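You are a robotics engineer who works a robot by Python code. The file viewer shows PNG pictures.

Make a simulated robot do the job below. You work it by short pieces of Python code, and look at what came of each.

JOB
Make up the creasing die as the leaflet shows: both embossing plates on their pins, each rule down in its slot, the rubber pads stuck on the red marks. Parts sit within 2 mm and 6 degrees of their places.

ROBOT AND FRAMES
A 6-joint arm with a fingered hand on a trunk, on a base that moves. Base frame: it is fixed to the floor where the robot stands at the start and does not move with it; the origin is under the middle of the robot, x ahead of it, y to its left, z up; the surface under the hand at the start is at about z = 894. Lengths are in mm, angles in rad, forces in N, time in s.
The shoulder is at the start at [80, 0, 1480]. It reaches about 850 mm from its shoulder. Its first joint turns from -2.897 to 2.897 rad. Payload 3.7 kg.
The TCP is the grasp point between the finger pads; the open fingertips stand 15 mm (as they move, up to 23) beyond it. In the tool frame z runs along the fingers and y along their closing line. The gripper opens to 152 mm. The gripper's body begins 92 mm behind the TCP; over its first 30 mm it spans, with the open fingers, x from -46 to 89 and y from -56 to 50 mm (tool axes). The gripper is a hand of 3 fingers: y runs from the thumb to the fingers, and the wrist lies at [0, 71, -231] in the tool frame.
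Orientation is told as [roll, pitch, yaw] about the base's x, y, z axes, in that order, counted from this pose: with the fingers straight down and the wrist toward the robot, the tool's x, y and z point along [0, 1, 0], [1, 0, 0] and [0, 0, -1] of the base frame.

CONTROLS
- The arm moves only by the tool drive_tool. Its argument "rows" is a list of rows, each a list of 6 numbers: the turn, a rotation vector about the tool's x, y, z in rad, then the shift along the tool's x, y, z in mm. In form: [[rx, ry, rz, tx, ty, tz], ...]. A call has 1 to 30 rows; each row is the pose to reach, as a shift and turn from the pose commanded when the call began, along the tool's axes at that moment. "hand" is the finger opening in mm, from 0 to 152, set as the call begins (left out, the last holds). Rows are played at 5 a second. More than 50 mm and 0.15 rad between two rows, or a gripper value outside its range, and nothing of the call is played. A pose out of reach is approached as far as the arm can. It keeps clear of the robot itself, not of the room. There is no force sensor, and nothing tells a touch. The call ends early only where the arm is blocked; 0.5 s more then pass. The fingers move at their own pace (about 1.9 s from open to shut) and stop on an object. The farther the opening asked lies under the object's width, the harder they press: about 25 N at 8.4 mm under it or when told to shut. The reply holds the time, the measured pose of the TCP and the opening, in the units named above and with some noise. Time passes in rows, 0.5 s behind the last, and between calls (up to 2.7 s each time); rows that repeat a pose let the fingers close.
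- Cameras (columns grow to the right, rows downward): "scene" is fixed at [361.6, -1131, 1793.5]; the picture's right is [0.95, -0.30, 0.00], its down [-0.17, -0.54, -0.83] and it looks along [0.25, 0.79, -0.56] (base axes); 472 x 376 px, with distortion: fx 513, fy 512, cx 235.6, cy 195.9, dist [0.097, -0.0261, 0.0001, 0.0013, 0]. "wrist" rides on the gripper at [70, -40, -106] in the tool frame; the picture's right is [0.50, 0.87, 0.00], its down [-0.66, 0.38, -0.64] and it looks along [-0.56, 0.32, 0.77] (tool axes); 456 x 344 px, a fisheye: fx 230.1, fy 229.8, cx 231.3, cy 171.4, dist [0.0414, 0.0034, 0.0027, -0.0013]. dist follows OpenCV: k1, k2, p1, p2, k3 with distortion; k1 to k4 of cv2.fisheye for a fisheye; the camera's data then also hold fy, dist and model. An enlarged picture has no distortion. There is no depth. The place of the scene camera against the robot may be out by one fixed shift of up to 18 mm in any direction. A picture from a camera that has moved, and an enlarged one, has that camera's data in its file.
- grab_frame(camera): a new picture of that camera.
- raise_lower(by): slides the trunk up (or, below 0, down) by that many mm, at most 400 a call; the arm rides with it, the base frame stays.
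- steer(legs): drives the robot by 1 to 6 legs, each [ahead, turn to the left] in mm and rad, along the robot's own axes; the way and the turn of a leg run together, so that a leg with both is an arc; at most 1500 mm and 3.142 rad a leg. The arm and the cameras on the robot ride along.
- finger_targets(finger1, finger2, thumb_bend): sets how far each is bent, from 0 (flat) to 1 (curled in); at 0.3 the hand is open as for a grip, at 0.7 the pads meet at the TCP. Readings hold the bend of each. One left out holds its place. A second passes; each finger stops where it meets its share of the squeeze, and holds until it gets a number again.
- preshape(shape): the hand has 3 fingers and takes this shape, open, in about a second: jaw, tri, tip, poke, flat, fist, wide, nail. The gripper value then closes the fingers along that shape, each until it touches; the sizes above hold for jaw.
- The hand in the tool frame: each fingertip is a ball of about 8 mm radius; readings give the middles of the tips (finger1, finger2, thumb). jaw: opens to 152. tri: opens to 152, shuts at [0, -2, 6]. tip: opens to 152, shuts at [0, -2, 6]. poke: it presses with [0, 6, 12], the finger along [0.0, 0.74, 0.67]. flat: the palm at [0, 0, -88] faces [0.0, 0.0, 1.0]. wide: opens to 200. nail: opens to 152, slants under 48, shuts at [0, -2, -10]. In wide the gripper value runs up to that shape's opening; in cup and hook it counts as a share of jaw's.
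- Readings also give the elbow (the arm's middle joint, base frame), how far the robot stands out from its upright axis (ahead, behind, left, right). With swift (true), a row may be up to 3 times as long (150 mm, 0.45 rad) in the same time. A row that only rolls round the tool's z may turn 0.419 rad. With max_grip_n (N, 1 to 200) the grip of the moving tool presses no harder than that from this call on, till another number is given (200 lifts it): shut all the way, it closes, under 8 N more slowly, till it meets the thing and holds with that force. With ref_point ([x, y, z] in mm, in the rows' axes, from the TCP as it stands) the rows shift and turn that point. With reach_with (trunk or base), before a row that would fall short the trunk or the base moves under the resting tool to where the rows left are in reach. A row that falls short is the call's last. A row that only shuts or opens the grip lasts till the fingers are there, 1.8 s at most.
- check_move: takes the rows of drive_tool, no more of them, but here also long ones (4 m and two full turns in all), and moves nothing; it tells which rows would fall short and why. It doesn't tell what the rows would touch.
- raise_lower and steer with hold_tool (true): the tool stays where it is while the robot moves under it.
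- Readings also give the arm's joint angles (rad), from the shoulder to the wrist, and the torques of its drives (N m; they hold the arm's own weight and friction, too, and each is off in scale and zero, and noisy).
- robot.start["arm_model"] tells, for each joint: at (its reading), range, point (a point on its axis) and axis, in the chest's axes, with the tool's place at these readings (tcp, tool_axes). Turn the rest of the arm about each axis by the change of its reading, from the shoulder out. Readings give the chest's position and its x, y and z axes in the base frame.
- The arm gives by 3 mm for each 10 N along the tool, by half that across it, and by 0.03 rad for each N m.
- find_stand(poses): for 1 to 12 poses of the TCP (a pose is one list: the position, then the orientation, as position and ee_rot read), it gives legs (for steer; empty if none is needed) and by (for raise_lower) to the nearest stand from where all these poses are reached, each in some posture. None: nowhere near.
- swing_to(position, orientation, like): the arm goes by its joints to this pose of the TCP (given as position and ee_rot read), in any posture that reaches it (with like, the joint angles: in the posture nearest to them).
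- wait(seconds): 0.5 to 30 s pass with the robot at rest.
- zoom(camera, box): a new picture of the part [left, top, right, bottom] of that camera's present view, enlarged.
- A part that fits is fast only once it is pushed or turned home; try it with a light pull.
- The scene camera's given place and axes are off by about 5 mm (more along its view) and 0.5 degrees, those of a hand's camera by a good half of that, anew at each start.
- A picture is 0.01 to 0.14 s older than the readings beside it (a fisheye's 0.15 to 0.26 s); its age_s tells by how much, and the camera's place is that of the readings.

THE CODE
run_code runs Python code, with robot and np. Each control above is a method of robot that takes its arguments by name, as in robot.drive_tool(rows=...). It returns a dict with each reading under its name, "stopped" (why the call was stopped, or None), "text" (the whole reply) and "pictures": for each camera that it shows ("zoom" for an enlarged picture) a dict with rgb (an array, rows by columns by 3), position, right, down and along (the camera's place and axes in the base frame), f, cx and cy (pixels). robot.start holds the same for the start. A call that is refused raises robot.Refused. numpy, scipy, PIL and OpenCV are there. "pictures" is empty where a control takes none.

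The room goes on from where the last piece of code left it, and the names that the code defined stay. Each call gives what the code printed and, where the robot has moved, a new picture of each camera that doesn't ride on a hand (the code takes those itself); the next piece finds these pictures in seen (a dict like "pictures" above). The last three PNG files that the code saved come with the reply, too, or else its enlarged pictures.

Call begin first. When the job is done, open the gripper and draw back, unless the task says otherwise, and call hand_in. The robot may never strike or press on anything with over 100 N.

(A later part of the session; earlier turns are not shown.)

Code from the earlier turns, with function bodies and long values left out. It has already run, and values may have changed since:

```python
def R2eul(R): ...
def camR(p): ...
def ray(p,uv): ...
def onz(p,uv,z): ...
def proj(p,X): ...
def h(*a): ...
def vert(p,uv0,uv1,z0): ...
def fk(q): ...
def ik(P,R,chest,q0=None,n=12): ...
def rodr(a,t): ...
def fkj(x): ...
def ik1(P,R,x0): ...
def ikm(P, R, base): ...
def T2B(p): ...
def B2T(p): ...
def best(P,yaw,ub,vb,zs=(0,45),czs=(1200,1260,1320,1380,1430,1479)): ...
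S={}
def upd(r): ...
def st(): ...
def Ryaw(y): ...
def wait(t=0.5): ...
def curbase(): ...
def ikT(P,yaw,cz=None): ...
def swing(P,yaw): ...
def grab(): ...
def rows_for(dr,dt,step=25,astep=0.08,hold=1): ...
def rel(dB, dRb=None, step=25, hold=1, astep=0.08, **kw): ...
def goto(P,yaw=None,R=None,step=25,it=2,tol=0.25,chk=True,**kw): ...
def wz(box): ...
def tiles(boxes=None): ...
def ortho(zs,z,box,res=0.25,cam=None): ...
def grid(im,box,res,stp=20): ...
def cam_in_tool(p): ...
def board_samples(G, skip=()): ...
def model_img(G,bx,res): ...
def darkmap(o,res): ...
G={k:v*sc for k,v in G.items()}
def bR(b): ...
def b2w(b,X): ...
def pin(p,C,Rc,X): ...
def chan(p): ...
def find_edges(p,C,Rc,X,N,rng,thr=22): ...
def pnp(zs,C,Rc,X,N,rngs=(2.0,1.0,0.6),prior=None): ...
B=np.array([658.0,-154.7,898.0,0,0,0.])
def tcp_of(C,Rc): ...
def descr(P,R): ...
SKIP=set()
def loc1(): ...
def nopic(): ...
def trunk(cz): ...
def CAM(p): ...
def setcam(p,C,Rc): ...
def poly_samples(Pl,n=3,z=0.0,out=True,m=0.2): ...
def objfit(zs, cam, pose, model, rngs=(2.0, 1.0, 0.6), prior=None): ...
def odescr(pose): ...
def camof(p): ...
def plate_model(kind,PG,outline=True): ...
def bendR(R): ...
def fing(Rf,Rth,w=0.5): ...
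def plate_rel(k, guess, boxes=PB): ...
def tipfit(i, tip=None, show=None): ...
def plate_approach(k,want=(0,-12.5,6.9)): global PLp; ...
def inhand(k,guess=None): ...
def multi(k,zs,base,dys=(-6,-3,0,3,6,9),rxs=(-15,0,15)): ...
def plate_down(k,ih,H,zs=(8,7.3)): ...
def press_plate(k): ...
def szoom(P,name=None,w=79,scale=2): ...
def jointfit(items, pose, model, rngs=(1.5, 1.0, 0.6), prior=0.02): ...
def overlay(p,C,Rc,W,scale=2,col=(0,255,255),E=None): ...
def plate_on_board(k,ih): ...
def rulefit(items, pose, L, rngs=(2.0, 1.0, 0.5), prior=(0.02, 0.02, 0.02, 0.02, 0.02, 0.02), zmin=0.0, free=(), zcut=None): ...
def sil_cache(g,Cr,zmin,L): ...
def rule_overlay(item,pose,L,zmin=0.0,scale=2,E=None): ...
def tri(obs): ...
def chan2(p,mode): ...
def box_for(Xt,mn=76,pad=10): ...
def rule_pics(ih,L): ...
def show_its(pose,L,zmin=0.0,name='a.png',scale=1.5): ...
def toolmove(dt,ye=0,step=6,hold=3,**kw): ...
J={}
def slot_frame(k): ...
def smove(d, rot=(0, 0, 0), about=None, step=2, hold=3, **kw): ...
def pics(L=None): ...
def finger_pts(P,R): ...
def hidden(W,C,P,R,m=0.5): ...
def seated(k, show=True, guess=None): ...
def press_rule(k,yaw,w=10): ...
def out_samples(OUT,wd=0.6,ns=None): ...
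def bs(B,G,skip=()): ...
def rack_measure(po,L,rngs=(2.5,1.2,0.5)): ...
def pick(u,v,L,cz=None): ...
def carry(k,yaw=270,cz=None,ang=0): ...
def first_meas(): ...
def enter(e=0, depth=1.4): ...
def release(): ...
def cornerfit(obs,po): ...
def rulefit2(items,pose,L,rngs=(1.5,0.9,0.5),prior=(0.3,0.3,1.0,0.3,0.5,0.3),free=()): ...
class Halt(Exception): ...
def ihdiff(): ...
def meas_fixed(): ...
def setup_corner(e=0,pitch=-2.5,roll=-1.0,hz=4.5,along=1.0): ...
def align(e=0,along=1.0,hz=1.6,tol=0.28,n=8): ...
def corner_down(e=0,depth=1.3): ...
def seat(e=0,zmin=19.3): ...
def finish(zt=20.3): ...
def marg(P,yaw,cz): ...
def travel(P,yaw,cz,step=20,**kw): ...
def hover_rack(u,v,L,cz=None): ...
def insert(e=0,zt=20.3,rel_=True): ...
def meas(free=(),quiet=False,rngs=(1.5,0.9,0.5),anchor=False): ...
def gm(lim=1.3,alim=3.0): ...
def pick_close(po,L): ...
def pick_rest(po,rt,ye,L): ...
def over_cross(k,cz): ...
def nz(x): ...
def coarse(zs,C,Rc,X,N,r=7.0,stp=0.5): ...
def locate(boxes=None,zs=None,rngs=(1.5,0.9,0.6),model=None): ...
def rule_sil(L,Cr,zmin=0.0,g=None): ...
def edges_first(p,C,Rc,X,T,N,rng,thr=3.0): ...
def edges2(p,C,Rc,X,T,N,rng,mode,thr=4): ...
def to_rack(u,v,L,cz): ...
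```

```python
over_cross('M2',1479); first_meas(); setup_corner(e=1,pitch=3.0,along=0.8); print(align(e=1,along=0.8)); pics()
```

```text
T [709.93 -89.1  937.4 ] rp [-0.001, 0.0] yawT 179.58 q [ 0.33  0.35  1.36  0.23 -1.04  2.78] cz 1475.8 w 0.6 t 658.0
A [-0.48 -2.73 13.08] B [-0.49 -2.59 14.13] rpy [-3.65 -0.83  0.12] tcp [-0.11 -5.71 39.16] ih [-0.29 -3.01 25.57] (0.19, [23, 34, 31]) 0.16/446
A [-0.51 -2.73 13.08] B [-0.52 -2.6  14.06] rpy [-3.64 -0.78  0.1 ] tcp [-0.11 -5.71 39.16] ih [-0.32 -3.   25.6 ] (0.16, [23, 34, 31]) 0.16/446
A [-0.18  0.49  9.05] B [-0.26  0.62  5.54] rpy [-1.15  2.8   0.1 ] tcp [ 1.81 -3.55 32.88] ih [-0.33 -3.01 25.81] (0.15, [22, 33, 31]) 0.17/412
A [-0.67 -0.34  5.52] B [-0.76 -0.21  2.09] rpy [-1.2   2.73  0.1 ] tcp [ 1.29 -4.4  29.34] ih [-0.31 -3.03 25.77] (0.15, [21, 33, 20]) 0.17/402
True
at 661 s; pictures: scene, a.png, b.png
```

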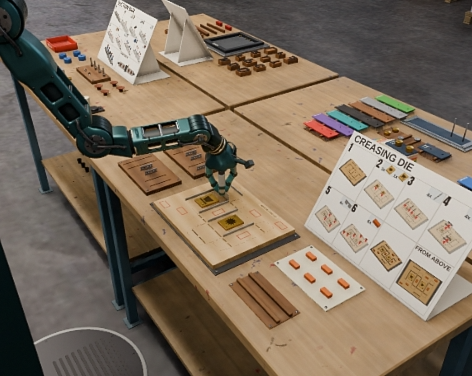

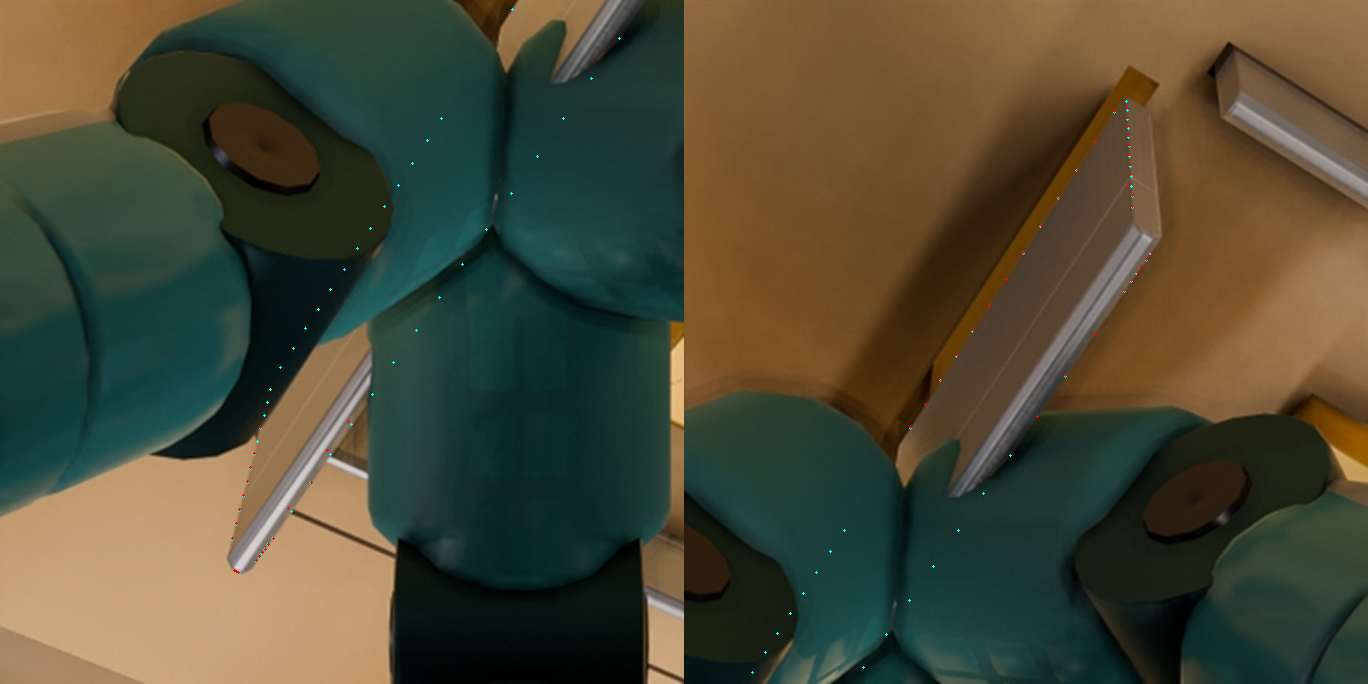

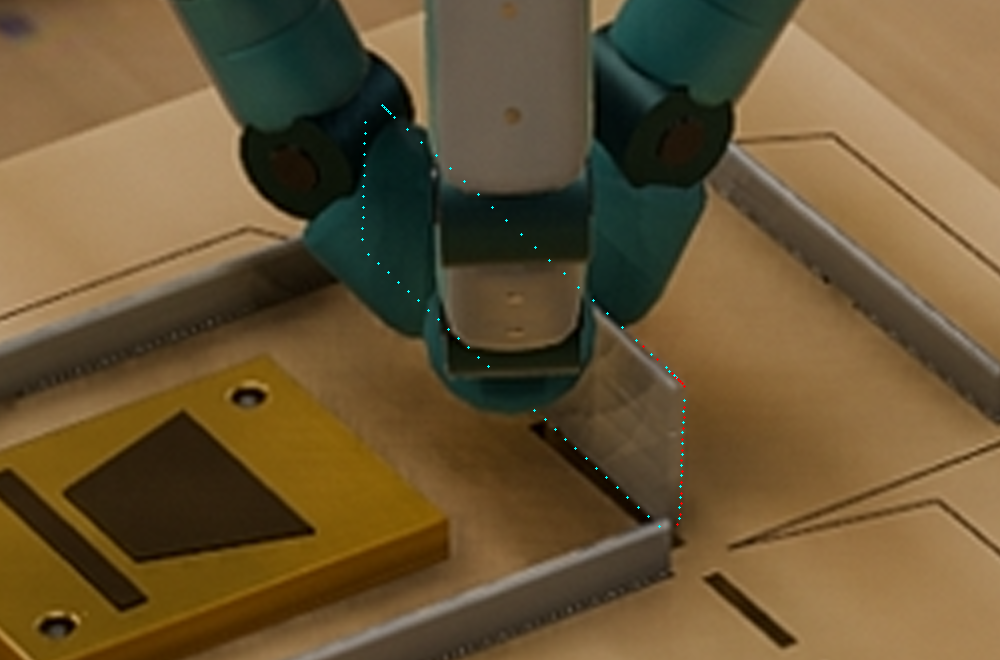

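```python
def insert2(e=1,zt=20.3,y0=-0.08,n=9,zmin=19.6):
    sg=-1 if e==0 else 1   # direction of the low end
    lag=0
    for i in range(n):
        c,o=J['ends'][e],J['ends'][1-e]; tz=J['tcp'][2]
        if o[2]<-2.0: return True
        inn=c[2]<-1.7
        tx=sg*(0.3 if inn else -0.6); dx=np.clip(0.8*(tx-c[0]),-0.9,0.9) if (abs(tx-c[0])>0.45) else 0
        ey=((c[1]+o[1])/2 if inn else c[1])-y0; dy=np.clip(-0.6*ey,-0.5,0.5) if abs(ey)>(0.3 if lag<1.5 else 0.1) else 0
        dz=-(1.4 if c[2]>1.2 else 1.0)
        if lag>2.2 or tz<zmin+0.6: dz=0
        if inn and abs(tx-c[0])>1.2: dz=0
        rot=[0,-np.clip(0.4*J['a'][1],-1.2,1.2) if (inn and abs(tx-c[0])<0.5 and lag<2.2) else 0,0]
        if not(dx or dy or dz or rot[1]): return False
        smove([dx,dy,dz],rot,about=[0,0,0],step=1); gm(1.5,4.0); lag=max(0,lag+(J['tcp'][2]-tz)-dz)
    return J['ends'][1-e,2]<-2.0
def complete(k,zt=20.3):
    finish(zt); pics()
    if J['ends'][:,2].max()<-2.5:
        release(); press_rule(k,180); SKIP.add(k); szoom([B[0]+G[k+'u'],B[1]+G[k+'v'],B[2]],'b.png')
ok=insert2(); print(ok); pics()
if ok: complete('M2')
```

```text
A [-0.58 -0.39  3.65] B [-0.65 -0.24  0.31] rpy [-1.21  2.66  0.12] tcp [ 1.34 -4.43 27.48] ih [-0.26 -3.02 25.73] (0.12, [22, 32, 19]) 0.17/392
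A [-0.49 -0.36  2.42] B [-0.56 -0.15 -0.83] rpy [-1.19  2.59  0.16] tcp [ 1.36 -4.4  26.23] ih [-0.19 -3.06 25.66] (0.2, [23, 28, 19]) 0.17/389
A [-0.42 -0.19  1.26] B [-0.49  0.03 -1.97] rpy [-0.93  2.58  0.18] tcp [ 1.42 -4.32 25.08] ih [-0.18 -3.16 25.66] (0.18, [22, 20, 18]) 0.16/388
A [0.09 0.3  0.25] B [ 0.01  0.22 -3.21] rpy [-1.43  2.76 -0.06] tcp [ 1.96 -3.83 24.01] ih [-0.2  -3.02 25.7 ] (0.15, [22, 18, 17]) 0.17/384
A [-0.04  0.34 -0.22] B [-0.09  0.25 -2.8 ] rpy [-1.71  2.06 -0.07] tcp [ 1.52 -3.76 23.96] ih [-0.21 -2.96 25.67] (0.16, [22, 17, 18]) 0.17/385
A [ 0.36  0.21 -1.71] B [ 0.34  0.19 -3.15] rpy [-1.36  1.15 -0.02] tcp [ 1.63 -3.96 23.03] ih [-0.21 -3.01 25.65] (0.12, [22, 18, 17]) 0.17/384
A [-0.02 -0.11 -3.22] B [-0.04  0.02 -4.31] rpy [-2.13  0.87  0.11] tcp [ 0.98 -4.08 21.88] ih [-0.25 -2.83 25.82] (0.4, [22, 19, 17]) 0.17/384
True
A [ 0.    0.26 -5.25] B [-0.01  0.32 -4.44] rpy [-0.5  -0.64  0.05] tcp [ 0.44 -4.31 20.5 ] ih [-0.13 -3.04 25.57] (0.14, [22, 18, 16]) 0.17/383
top [18.4, 8.8]
press [1.71 1.04] ['cmd 24.0 is 24.52 tq 6.2', 'cmd 21.5 is 24.56 tq 5.0', 'cmd 20.0 is 25.13 tq 2.9']
top [8.8, 8.9]
at 679 s; pictures: scene, a.png, b.png
```

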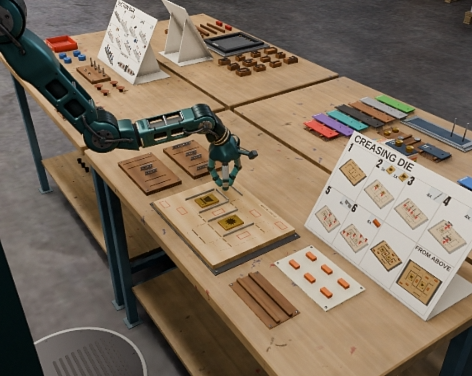

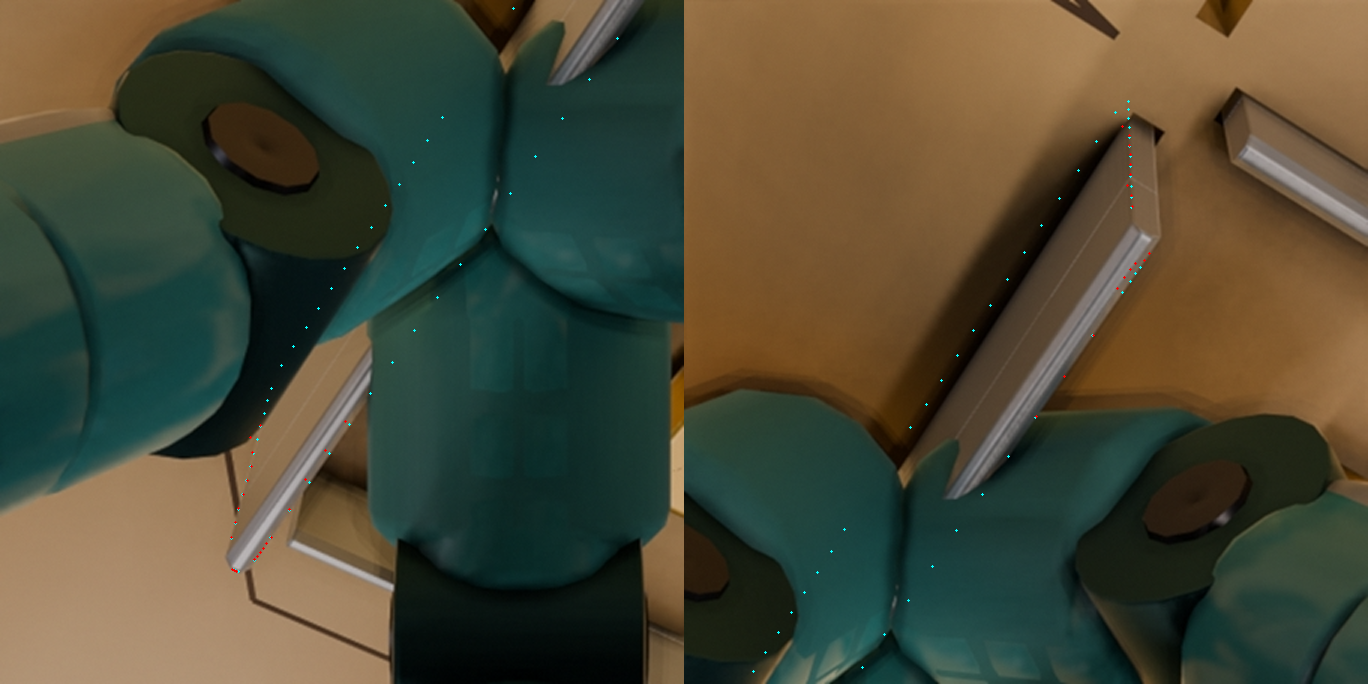

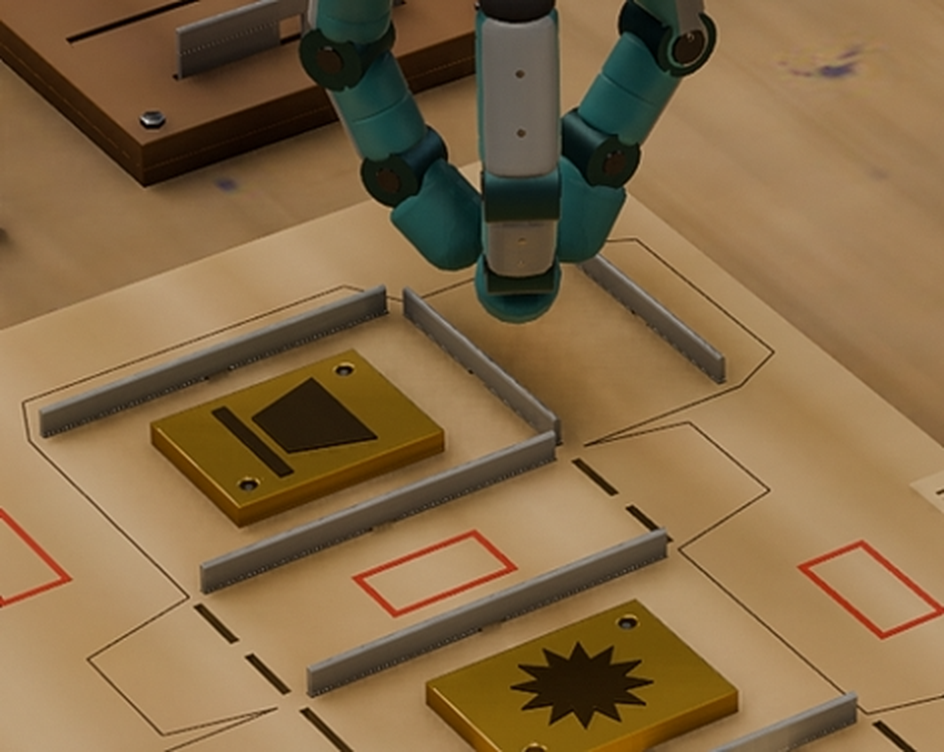

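```python
to_rack(765.5,90,72,1400)
```

```text
T [764.16  87.99 944.6 ] rp [0.004, 0.001] yawT 270.16 q [ 0.06  0.74  0.97  0.7  -1.7   1.62] cz 1403.4 w 16.5 t 687.6
rule [764.56  89.7  884.57   0.    -0.    -0.07] (0.061, [28, 29]) top in tool [ 0.69 -1.93 35.82] yaw err -0.25
rule [764.54  89.72 884.45   0.    -0.    -0.11] (0.062, [28, 29]) top in tool [ 0.67 -1.95 35.94] yaw err -0.29
rule [764.49  89.94 886.51   0.    -0.    -0.16] (0.086, [37, 28]) top in tool [ 0.43 -2.77 16.46] yaw err -0.25
rule [765.55  90.86 885.37   0.    -0.    -0.13] (0.084, [30, 24]) top in tool [-0.49 -4.67  4.87] yaw err -0.34
rule [764.66  90.03 885.87   0.     0.    -0.07] (0.103, [29, 23]) top in tool [-0.36 -3.12  3.67] yaw err -0.28
[[6.8, 3.8, 4.7], [-6.2, 4.1, 4.9], [0.2, -8.8, 6.6]] 0.6
held [767.26  89.11 903.15  -3.35  -0.28   0.1 ] (0.15, [21, 33]) [-0.51 -2.94 26.46]
at 696 s; pictures: scene, a.png, b.png
```

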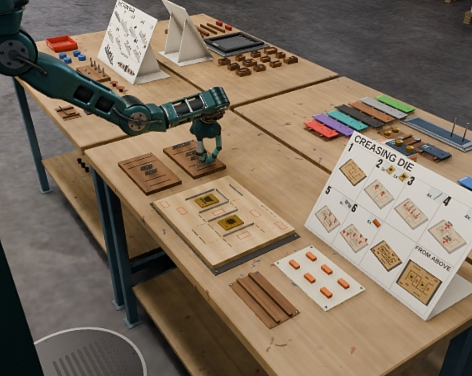

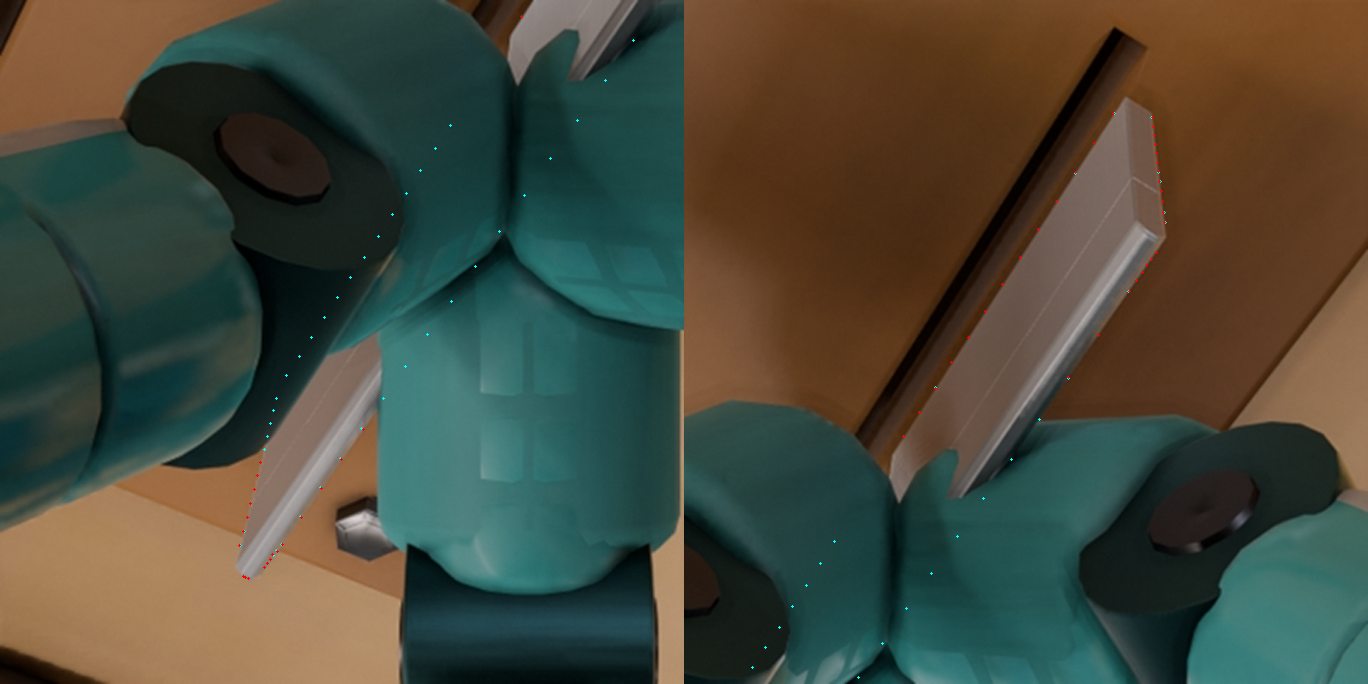

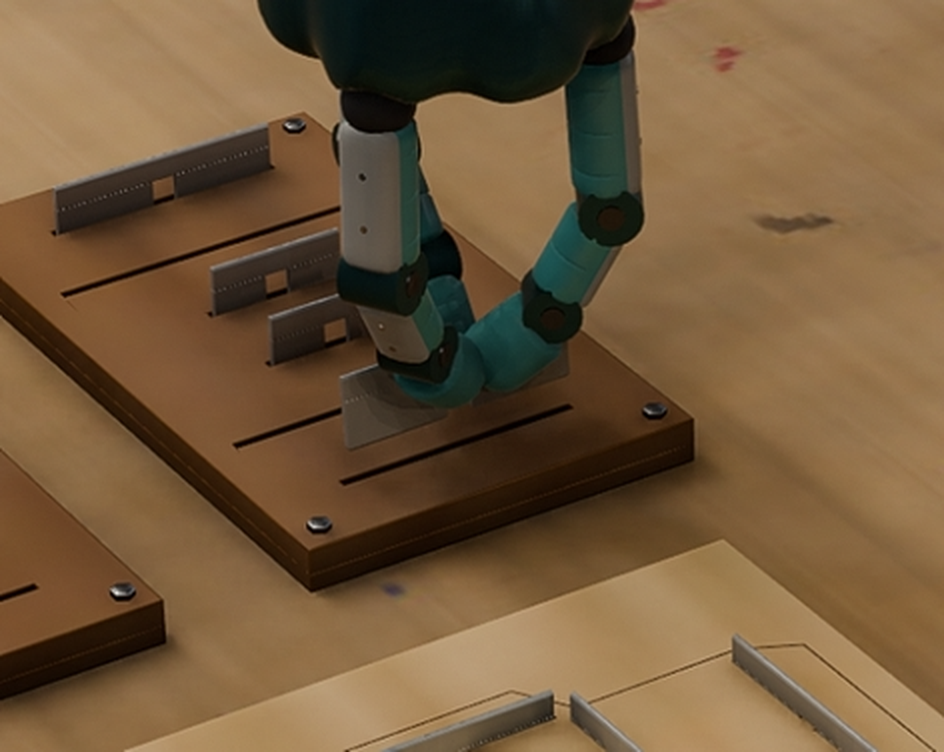

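```python
over_cross('M3',1403); first_meas(); setup_corner(e=1,pitch=3.0,along=0.8); print(align(e=1,along=0.8)); pics()
```

```text
T [ 598.63 -219.77  936.1 ] rp [-0.002, 0.001] yawT 180.15 q [ 0.75  0.3   1.71  0.45 -1.47  2.48] cz 1403.4 w 0.2 t 702.8
A [ 1.04 -2.63 12.21] B [ 1.03 -2.13 13.14] rpy [-4.03 -0.74  0.39] tcp [ 1.23 -5.32 38.53] ih [-0.11 -3.03 25.84] (0.33, [22, 34, 31]) 0.18/380
A [ 1.09 -2.61 12.37] B [ 1.08 -2.1  13.32] rpy [-4.1  -0.75  0.41] tcp [ 1.23 -5.32 38.53] ih [-0.05 -3.06 25.68] (0.26, [22, 34, 30]) 0.17/379
A [-0.71 -1.32  7.54] B [-0.81 -1.4   3.87] rpy [-1.05  2.93 -0.07] tcp [ 1.08 -5.55 31.67] ih [-0.21 -3.   26.19] (0.12, [22, 33, 20]) 0.19/381
A [-0.79  0.12  4.99] B [-0.88  0.09  1.51] rpy [-1.04  2.78 -0.03] tcp [ 0.94 -4.12 29.1 ] ih [-0.16 -3.03 26.08] (0.17, [22, 33, 20]) 0.18/376
True
at 706 s; pictures: scene, a.png, b.png
```

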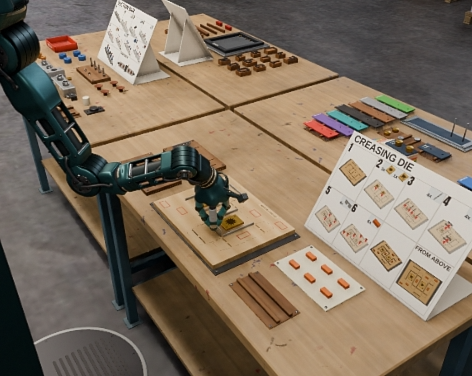

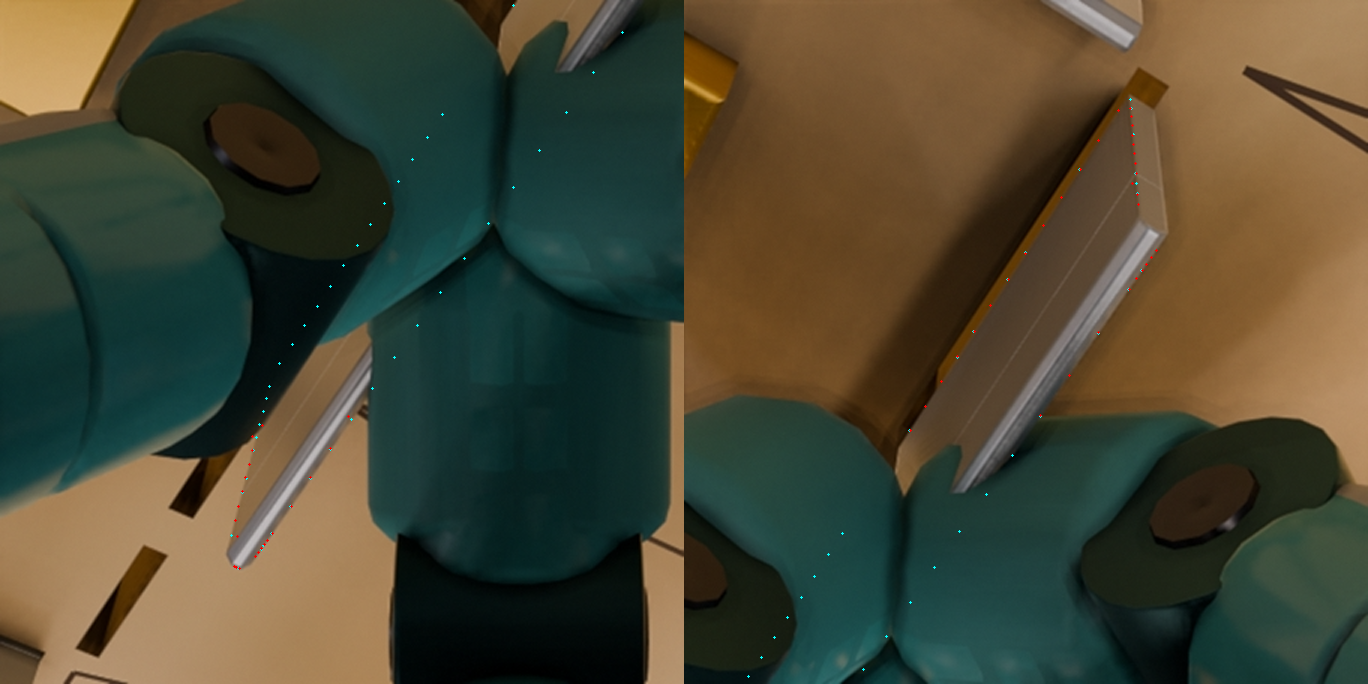

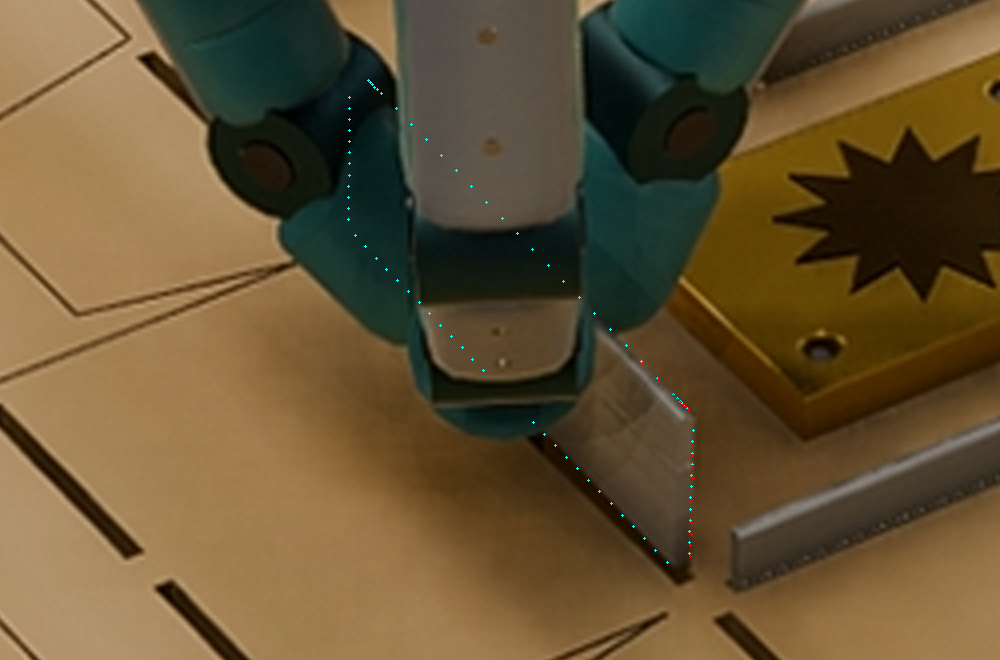

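```python
ok=insert2(); print(ok); pics()
if ok: complete('M3',20.8)
```

```text
A [-0.76  0.09  3.77] B [-0.85  0.06  0.26] rpy [-1.15  2.8  -0.03] tcp [ 0.96 -4.09 27.88] ih [-0.15 -2.99 26.09] (0.23, [22, 33, 19]) 0.18/375
A [-0.69  0.18  2.56] B [-0.78  0.15 -1.  ] rpy [-0.89  2.84 -0.03] tcp [ 1.04 -4.11 26.67] ih [-0.15 -3.08 26.12] (0.16, [22, 27, 19]) 0.18/378
A [-0.67  0.2   2.57] B [-0.76  0.17 -0.95] rpy [-0.9   2.81 -0.03] tcp [ 1.05 -4.09 26.68] ih [-0.15 -3.09 26.09] (0.16, [22, 29, 19]) 0.18/378
A [-0.54  0.32  1.4 ] B [-0.63  0.29 -2.11] rpy [-0.67  2.8  -0.03] tcp [ 1.13 -4.07 25.49] ih [-0.1  -3.18 26.08] (0.12, [22, 20, 18]) 0.18/375
A [-0.35  0.3  -0.36] B [-0.44  0.31 -3.86] rpy [-0.64  2.79  0.  ] tcp [ 1.32 -4.06 23.76] ih [-0.1  -3.18 26.1 ] (0.14, [22, 19, 17]) 0.20/375
A [-0.25  0.28 -1.52] B [-0.34  0.28 -5.  ] rpy [-0.67  2.78 -0.01] tcp [ 1.41 -4.11 22.57] ih [-0.09 -3.2  26.05] (0.12, [22, 16, 16]) 0.18/374
A [ 0.33 -0.29 -2.62] B [ 0.24 -0.24 -6.24] rpy [-0.63  2.89  0.03] tcp [ 2.13 -4.66 21.4 ] ih [-0.22 -3.19 26.07] (0.16, [22, 16, 15]) 0.18/347
True
A [-0.08  0.35 -3.46] B [-0.14  0.46 -6.21] rpy [1.13 2.2  0.09] tcp [ 1.99 -4.61 21.27] ih [-0.85 -3.62 26.4 ] (0.3, [22, 16, 15]) 0.19/355
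A [ 0.23  0.27 -3.58] B [ 0.2   0.08 -5.43] rpy [-0.02  1.48 -0.15] tcp [ 1.31 -4.41 21.62] ih [-0.58 -3.25 26.34] (0.34, [23, 18, 16]) 0.18/358
A [ 0.39  0.01 -5.04] B [ 0.38 -0.11 -5.15] rpy [ 0.   0.1 -0.1] tcp [ 0.76 -4.75 20.76] ih [-0.36 -3.24 26.08] (0.24, [22, 17, 16]) 0.18/348
top [21.7, 9.2]
press [0.44 0.23] ['cmd 24.0 is 24.74 tq 6.1', 'cmd 21.5 is 24.13 tq 4.6', 'cmd 20.0 is 24.72 tq 3.8']
top [16.8, 9.2]
at 725 s; pictures: scene, a.png, b.png
```

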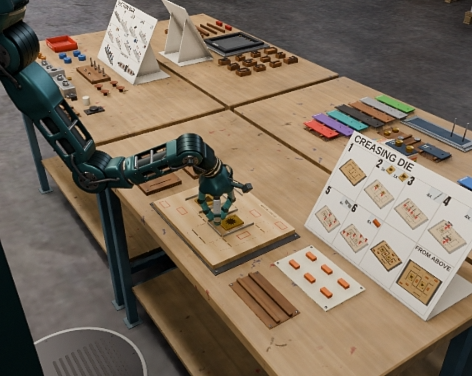

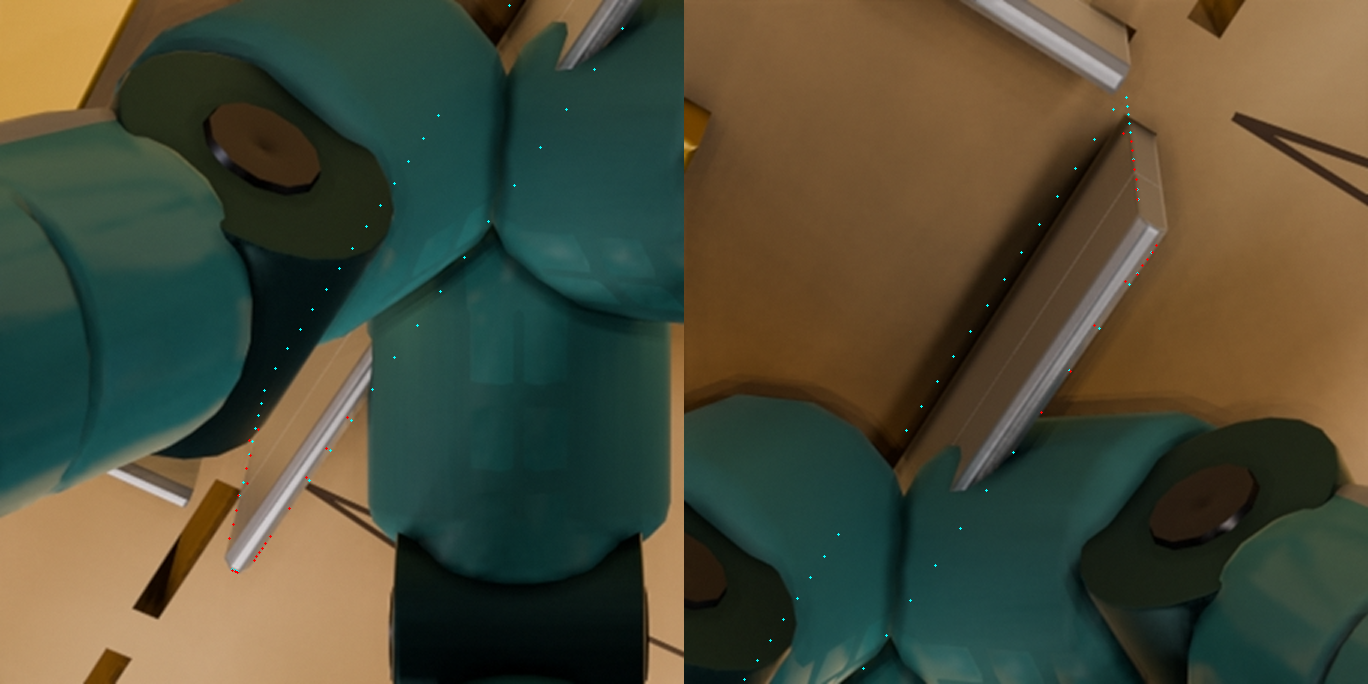

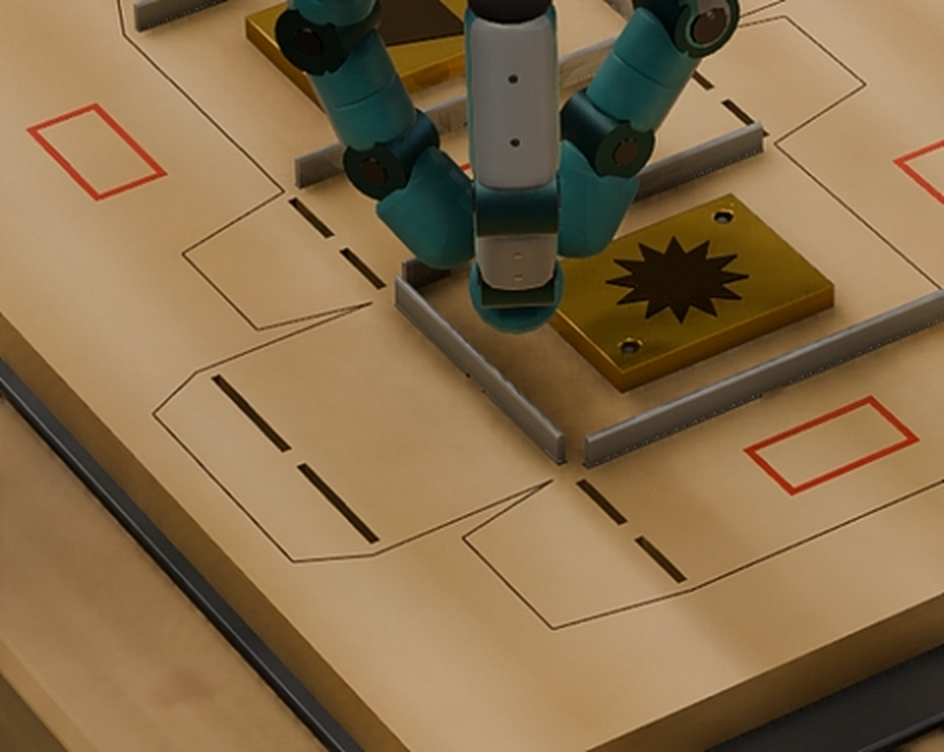

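```python
to_rack(765.0,260,72,1345)
```

```text
T [764.76 258.33 945.5 ] rp [-0.002, -0.002] yawT 270.05 q [-0.27  0.85  0.97  0.67 -1.6   1.94] cz 1344.8 w 17.2 t 734.7
rule [765.9  259.77 885.25   0.    -0.    -0.18] (0.129, [27, 29]) top in tool [ 0.74 -1.63 36.92] yaw err -0.25
rule [765.89 259.78 885.23   0.    -0.    -0.19] (0.127, [27, 29]) top in tool [ 0.72 -1.64 36.95] yaw err -0.26
rule [764.46 258.03 885.14   0.     0.    -0.29] (0.166, [36, 28]) top in tool [ 0.41 -3.43 16.89] yaw err -0.37
rule [765.5  259.91 885.36   0.     0.    -0.25] (0.126, [31, 23]) top in tool [-1.23 -3.97  4.01] yaw err -0.32
[[6.2, 3.0, 6.0], [-5.5, 3.8, 5.6], [-0.1, -9.9, 7.4]] 0.0
held [765.81 260.15 903.96  -3.1    1.53   0.25] (0.07, [21, 33]) [-1.41 -3.2  26.18]
at 742 s; pictures: scene, a.png, b.png
```

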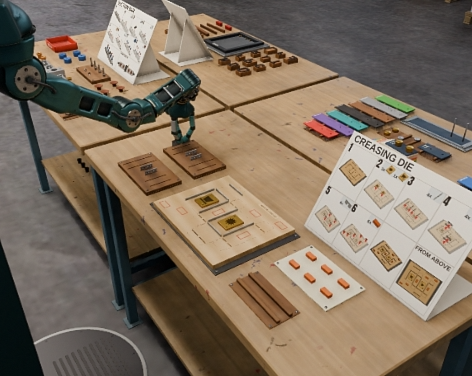

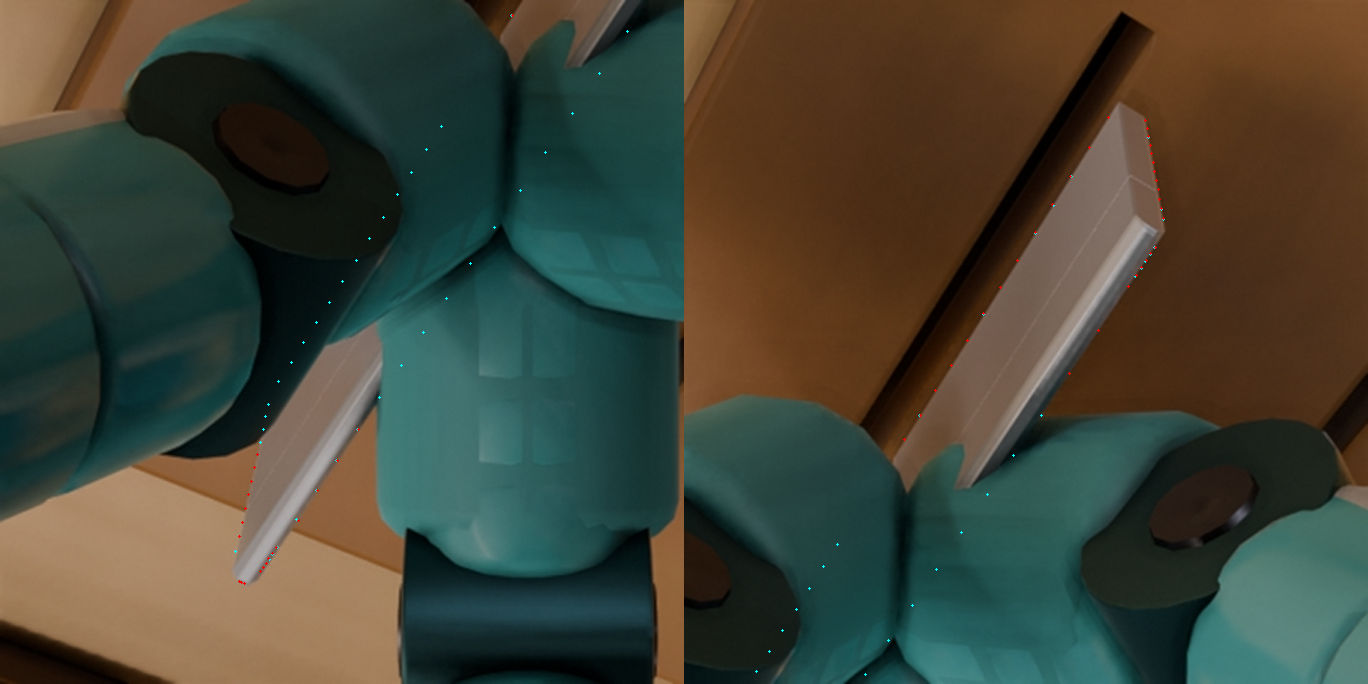

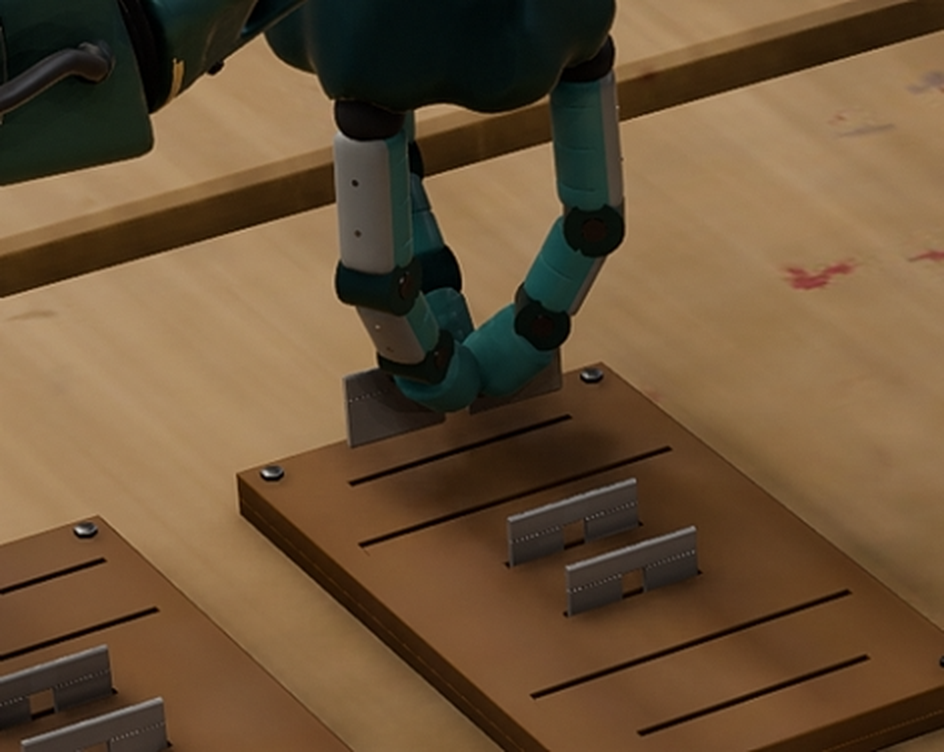

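```python
rel([0,0,952-B2T(S['P'])[2]],step=8); st()
over_cross('M4',1420); first_meas(); setup_corner(e=1,pitch=3.0,along=0.8); print(align(e=1,along=0.8)); pics()
```

```text
T [766.52 254.06 952.4 ] rp [0.0, -0.002] yawT 270.05 q [-0.26  0.85  0.99  0.67 -1.61  1.95] cz 1344.8 w 0.0 t 743.3
T [ 549.72 -222.59  937.2 ] rp [-0.003, 0.005] yawT 180.32 q [ 0.85  0.2   1.81  0.51 -1.51  2.4 ] cz 1416.9 w 0.0 t 753.0
A [ 1.52 -1.01 14.95] B [ 1.47 -0.23 12.32] rpy [-3.23  2.09  0.62] tcp [ 3.08 -3.74 39.76] ih [-1.38 -3.06 26.14] (0.26, [23, 34, 31]) 0.18/192
A [ 1.54 -1.   14.96] B [ 1.48 -0.21 12.34] rpy [-3.21  2.08  0.63] tcp [ 3.08 -3.74 39.75] ih [-1.36 -3.08 26.11] (0.24, [23, 34, 31]) 0.18/191
A [-0.53  0.78  8.49] B [-0.61  0.53  5.08] rpy [-0.94  2.71 -0.19] tcp [ 1.22 -3.57 32.58] ih [-1.23 -3.15 25.98] (0.14, [22, 33, 30]) 0.17/195
A [-0.9   0.06  4.88] B [-0.99 -0.2   1.46] rpy [-1.08  2.71 -0.2 ] tcp [ 0.87 -4.24 29.03] ih [-1.27 -3.12 26.04] (0.15, [23, 33, 20]) 0.15/184
True
at 756 s; pictures: scene, a.png, b.png
```

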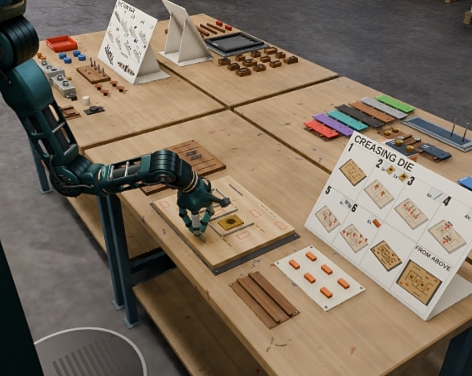

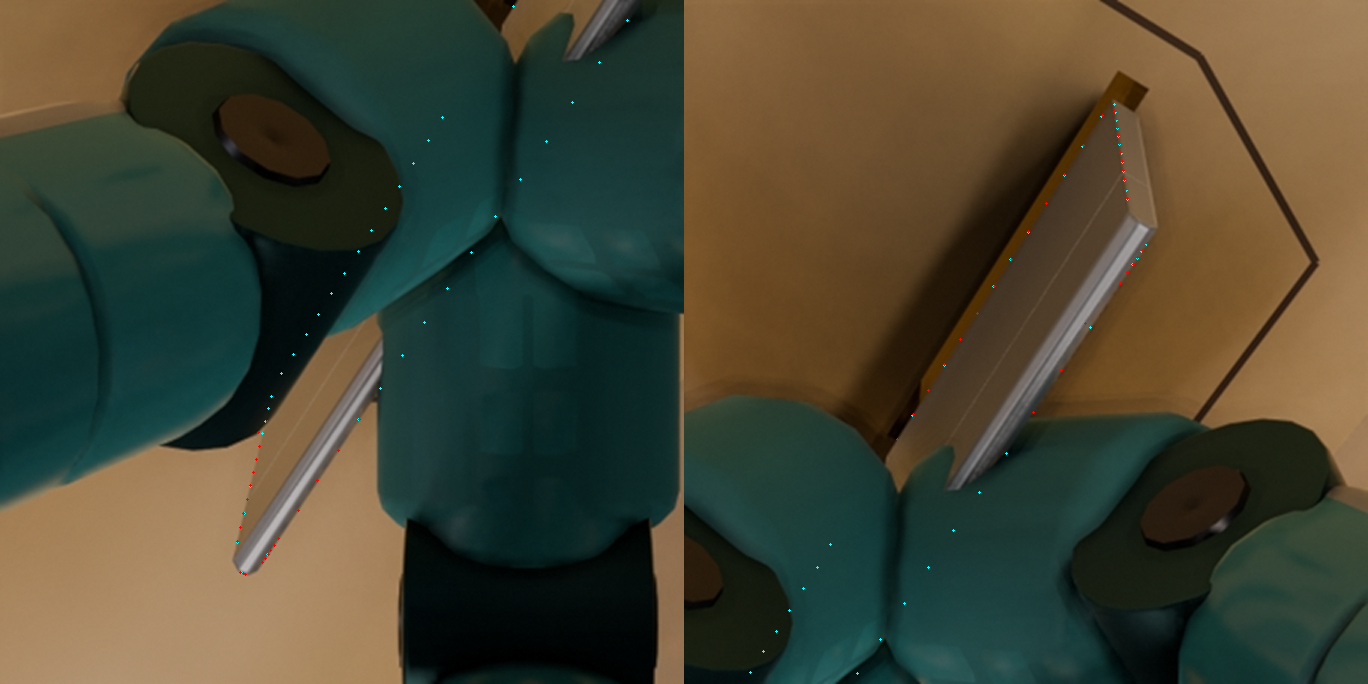

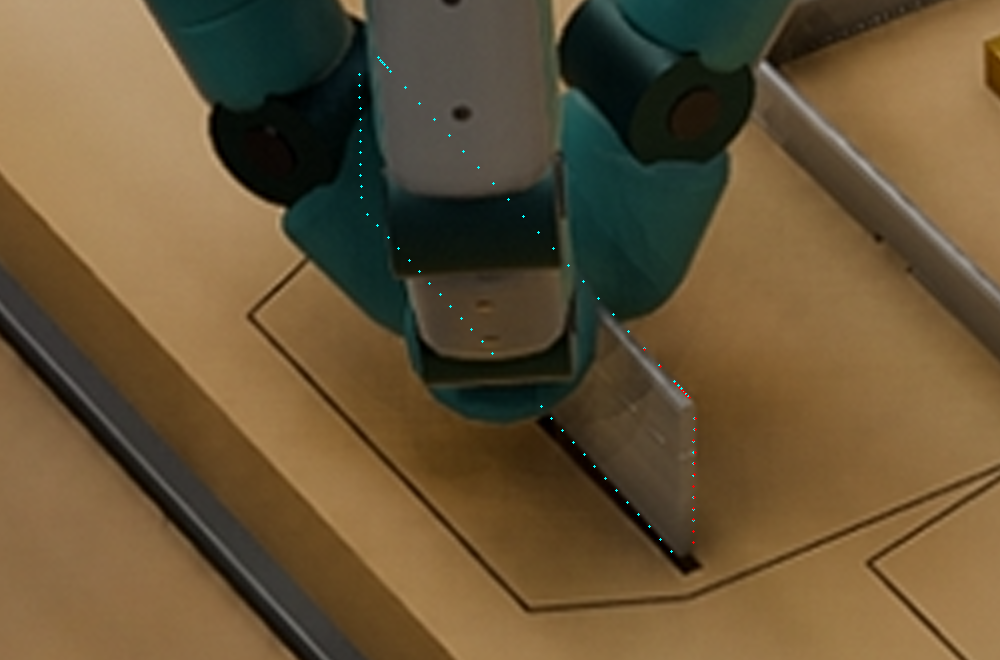

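```python
ok=insert2(); print(ok); pics()
if ok: complete('M4',20.8)
```

```text
A [-0.51 -0.28  4.16] B [-0.61 -0.38  0.38] rpy [-1.07  3.   -0.08] tcp [ 1.33 -4.49 28.21] ih [-1.35 -3.11 26.12] (0.15, [23, 33, 19]) 0.16/179
A [-0.49 -0.32  2.95] B [-0.6  -0.3  -0.86] rpy [-0.95  3.02  0.03] tcp [ 1.39 -4.5  26.99] ih [-1.39 -3.14 26.13] (0.15, [23, 29, 19]) 0.16/179
A [-0.39 -0.24  1.77] B [-0.5  -0.23 -2.  ] rpy [-0.83  2.99  0.02] tcp [ 1.43 -4.48 25.79] ih [-1.33 -3.2  26.09] (0.12, [23, 18, 18]) 0.17/179
A [ 0.23 -0.42  0.7 ] B [ 0.11 -0.28 -3.33] rpy [0.06 3.2  0.12] tcp [ 2.12 -4.89 24.6 ] ih [-1.41 -3.47 26.12] (0.13, [23, 18, 17]) 0.18/176
A [ 0.09 -0.3  -0.66] B [ 0.05 -0.13 -2.98] rpy [1.59 1.84 0.14] tcp [ 1.36 -5.34 24.21] ih [-1.26 -4.04 26.22] (0.14, [22, 19, 17]) 0.17/170
A [ 0.18 -0.24 -2.66] B [ 0.17 -0.08 -3.93] rpy [1.43 1.   0.12] tcp [ 1.1  -5.23 22.74] ih [-1.3  -3.98 26.21] (0.14, [22, 18, 17]) 0.18/170
True
A [ 0.52 -0.29 -4.4 ] B [ 0.52 -0.17 -4.53] rpy [0.22 0.09 0.1 ] tcp [ 1.11 -4.8  21.65] ih [-1.37 -3.86 26.2 ] (0.14, [22, 18, 16]) 0.18/168
A [ 0.52 -0.29 -5.59] B [ 0.52 -0.16 -5.56] rpy [-0.42 -0.03  0.1 ] tcp [ 1.04 -4.54 20.54] ih [-1.3  -3.63 26.2 ] (0.15, [22, 17, 16]) 0.18/169
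top [19.4, 9.2]
press [-0.05 -0.07] ['cmd 24.0 is 24.42 tq 6.2', 'cmd 21.5 is 24.52 tq 4.2', 'cmd 20.0 is 24.65 tq 3.1']
top [9.0, 9.2]
at 778 s; pictures: scene, a.png, b.png
```

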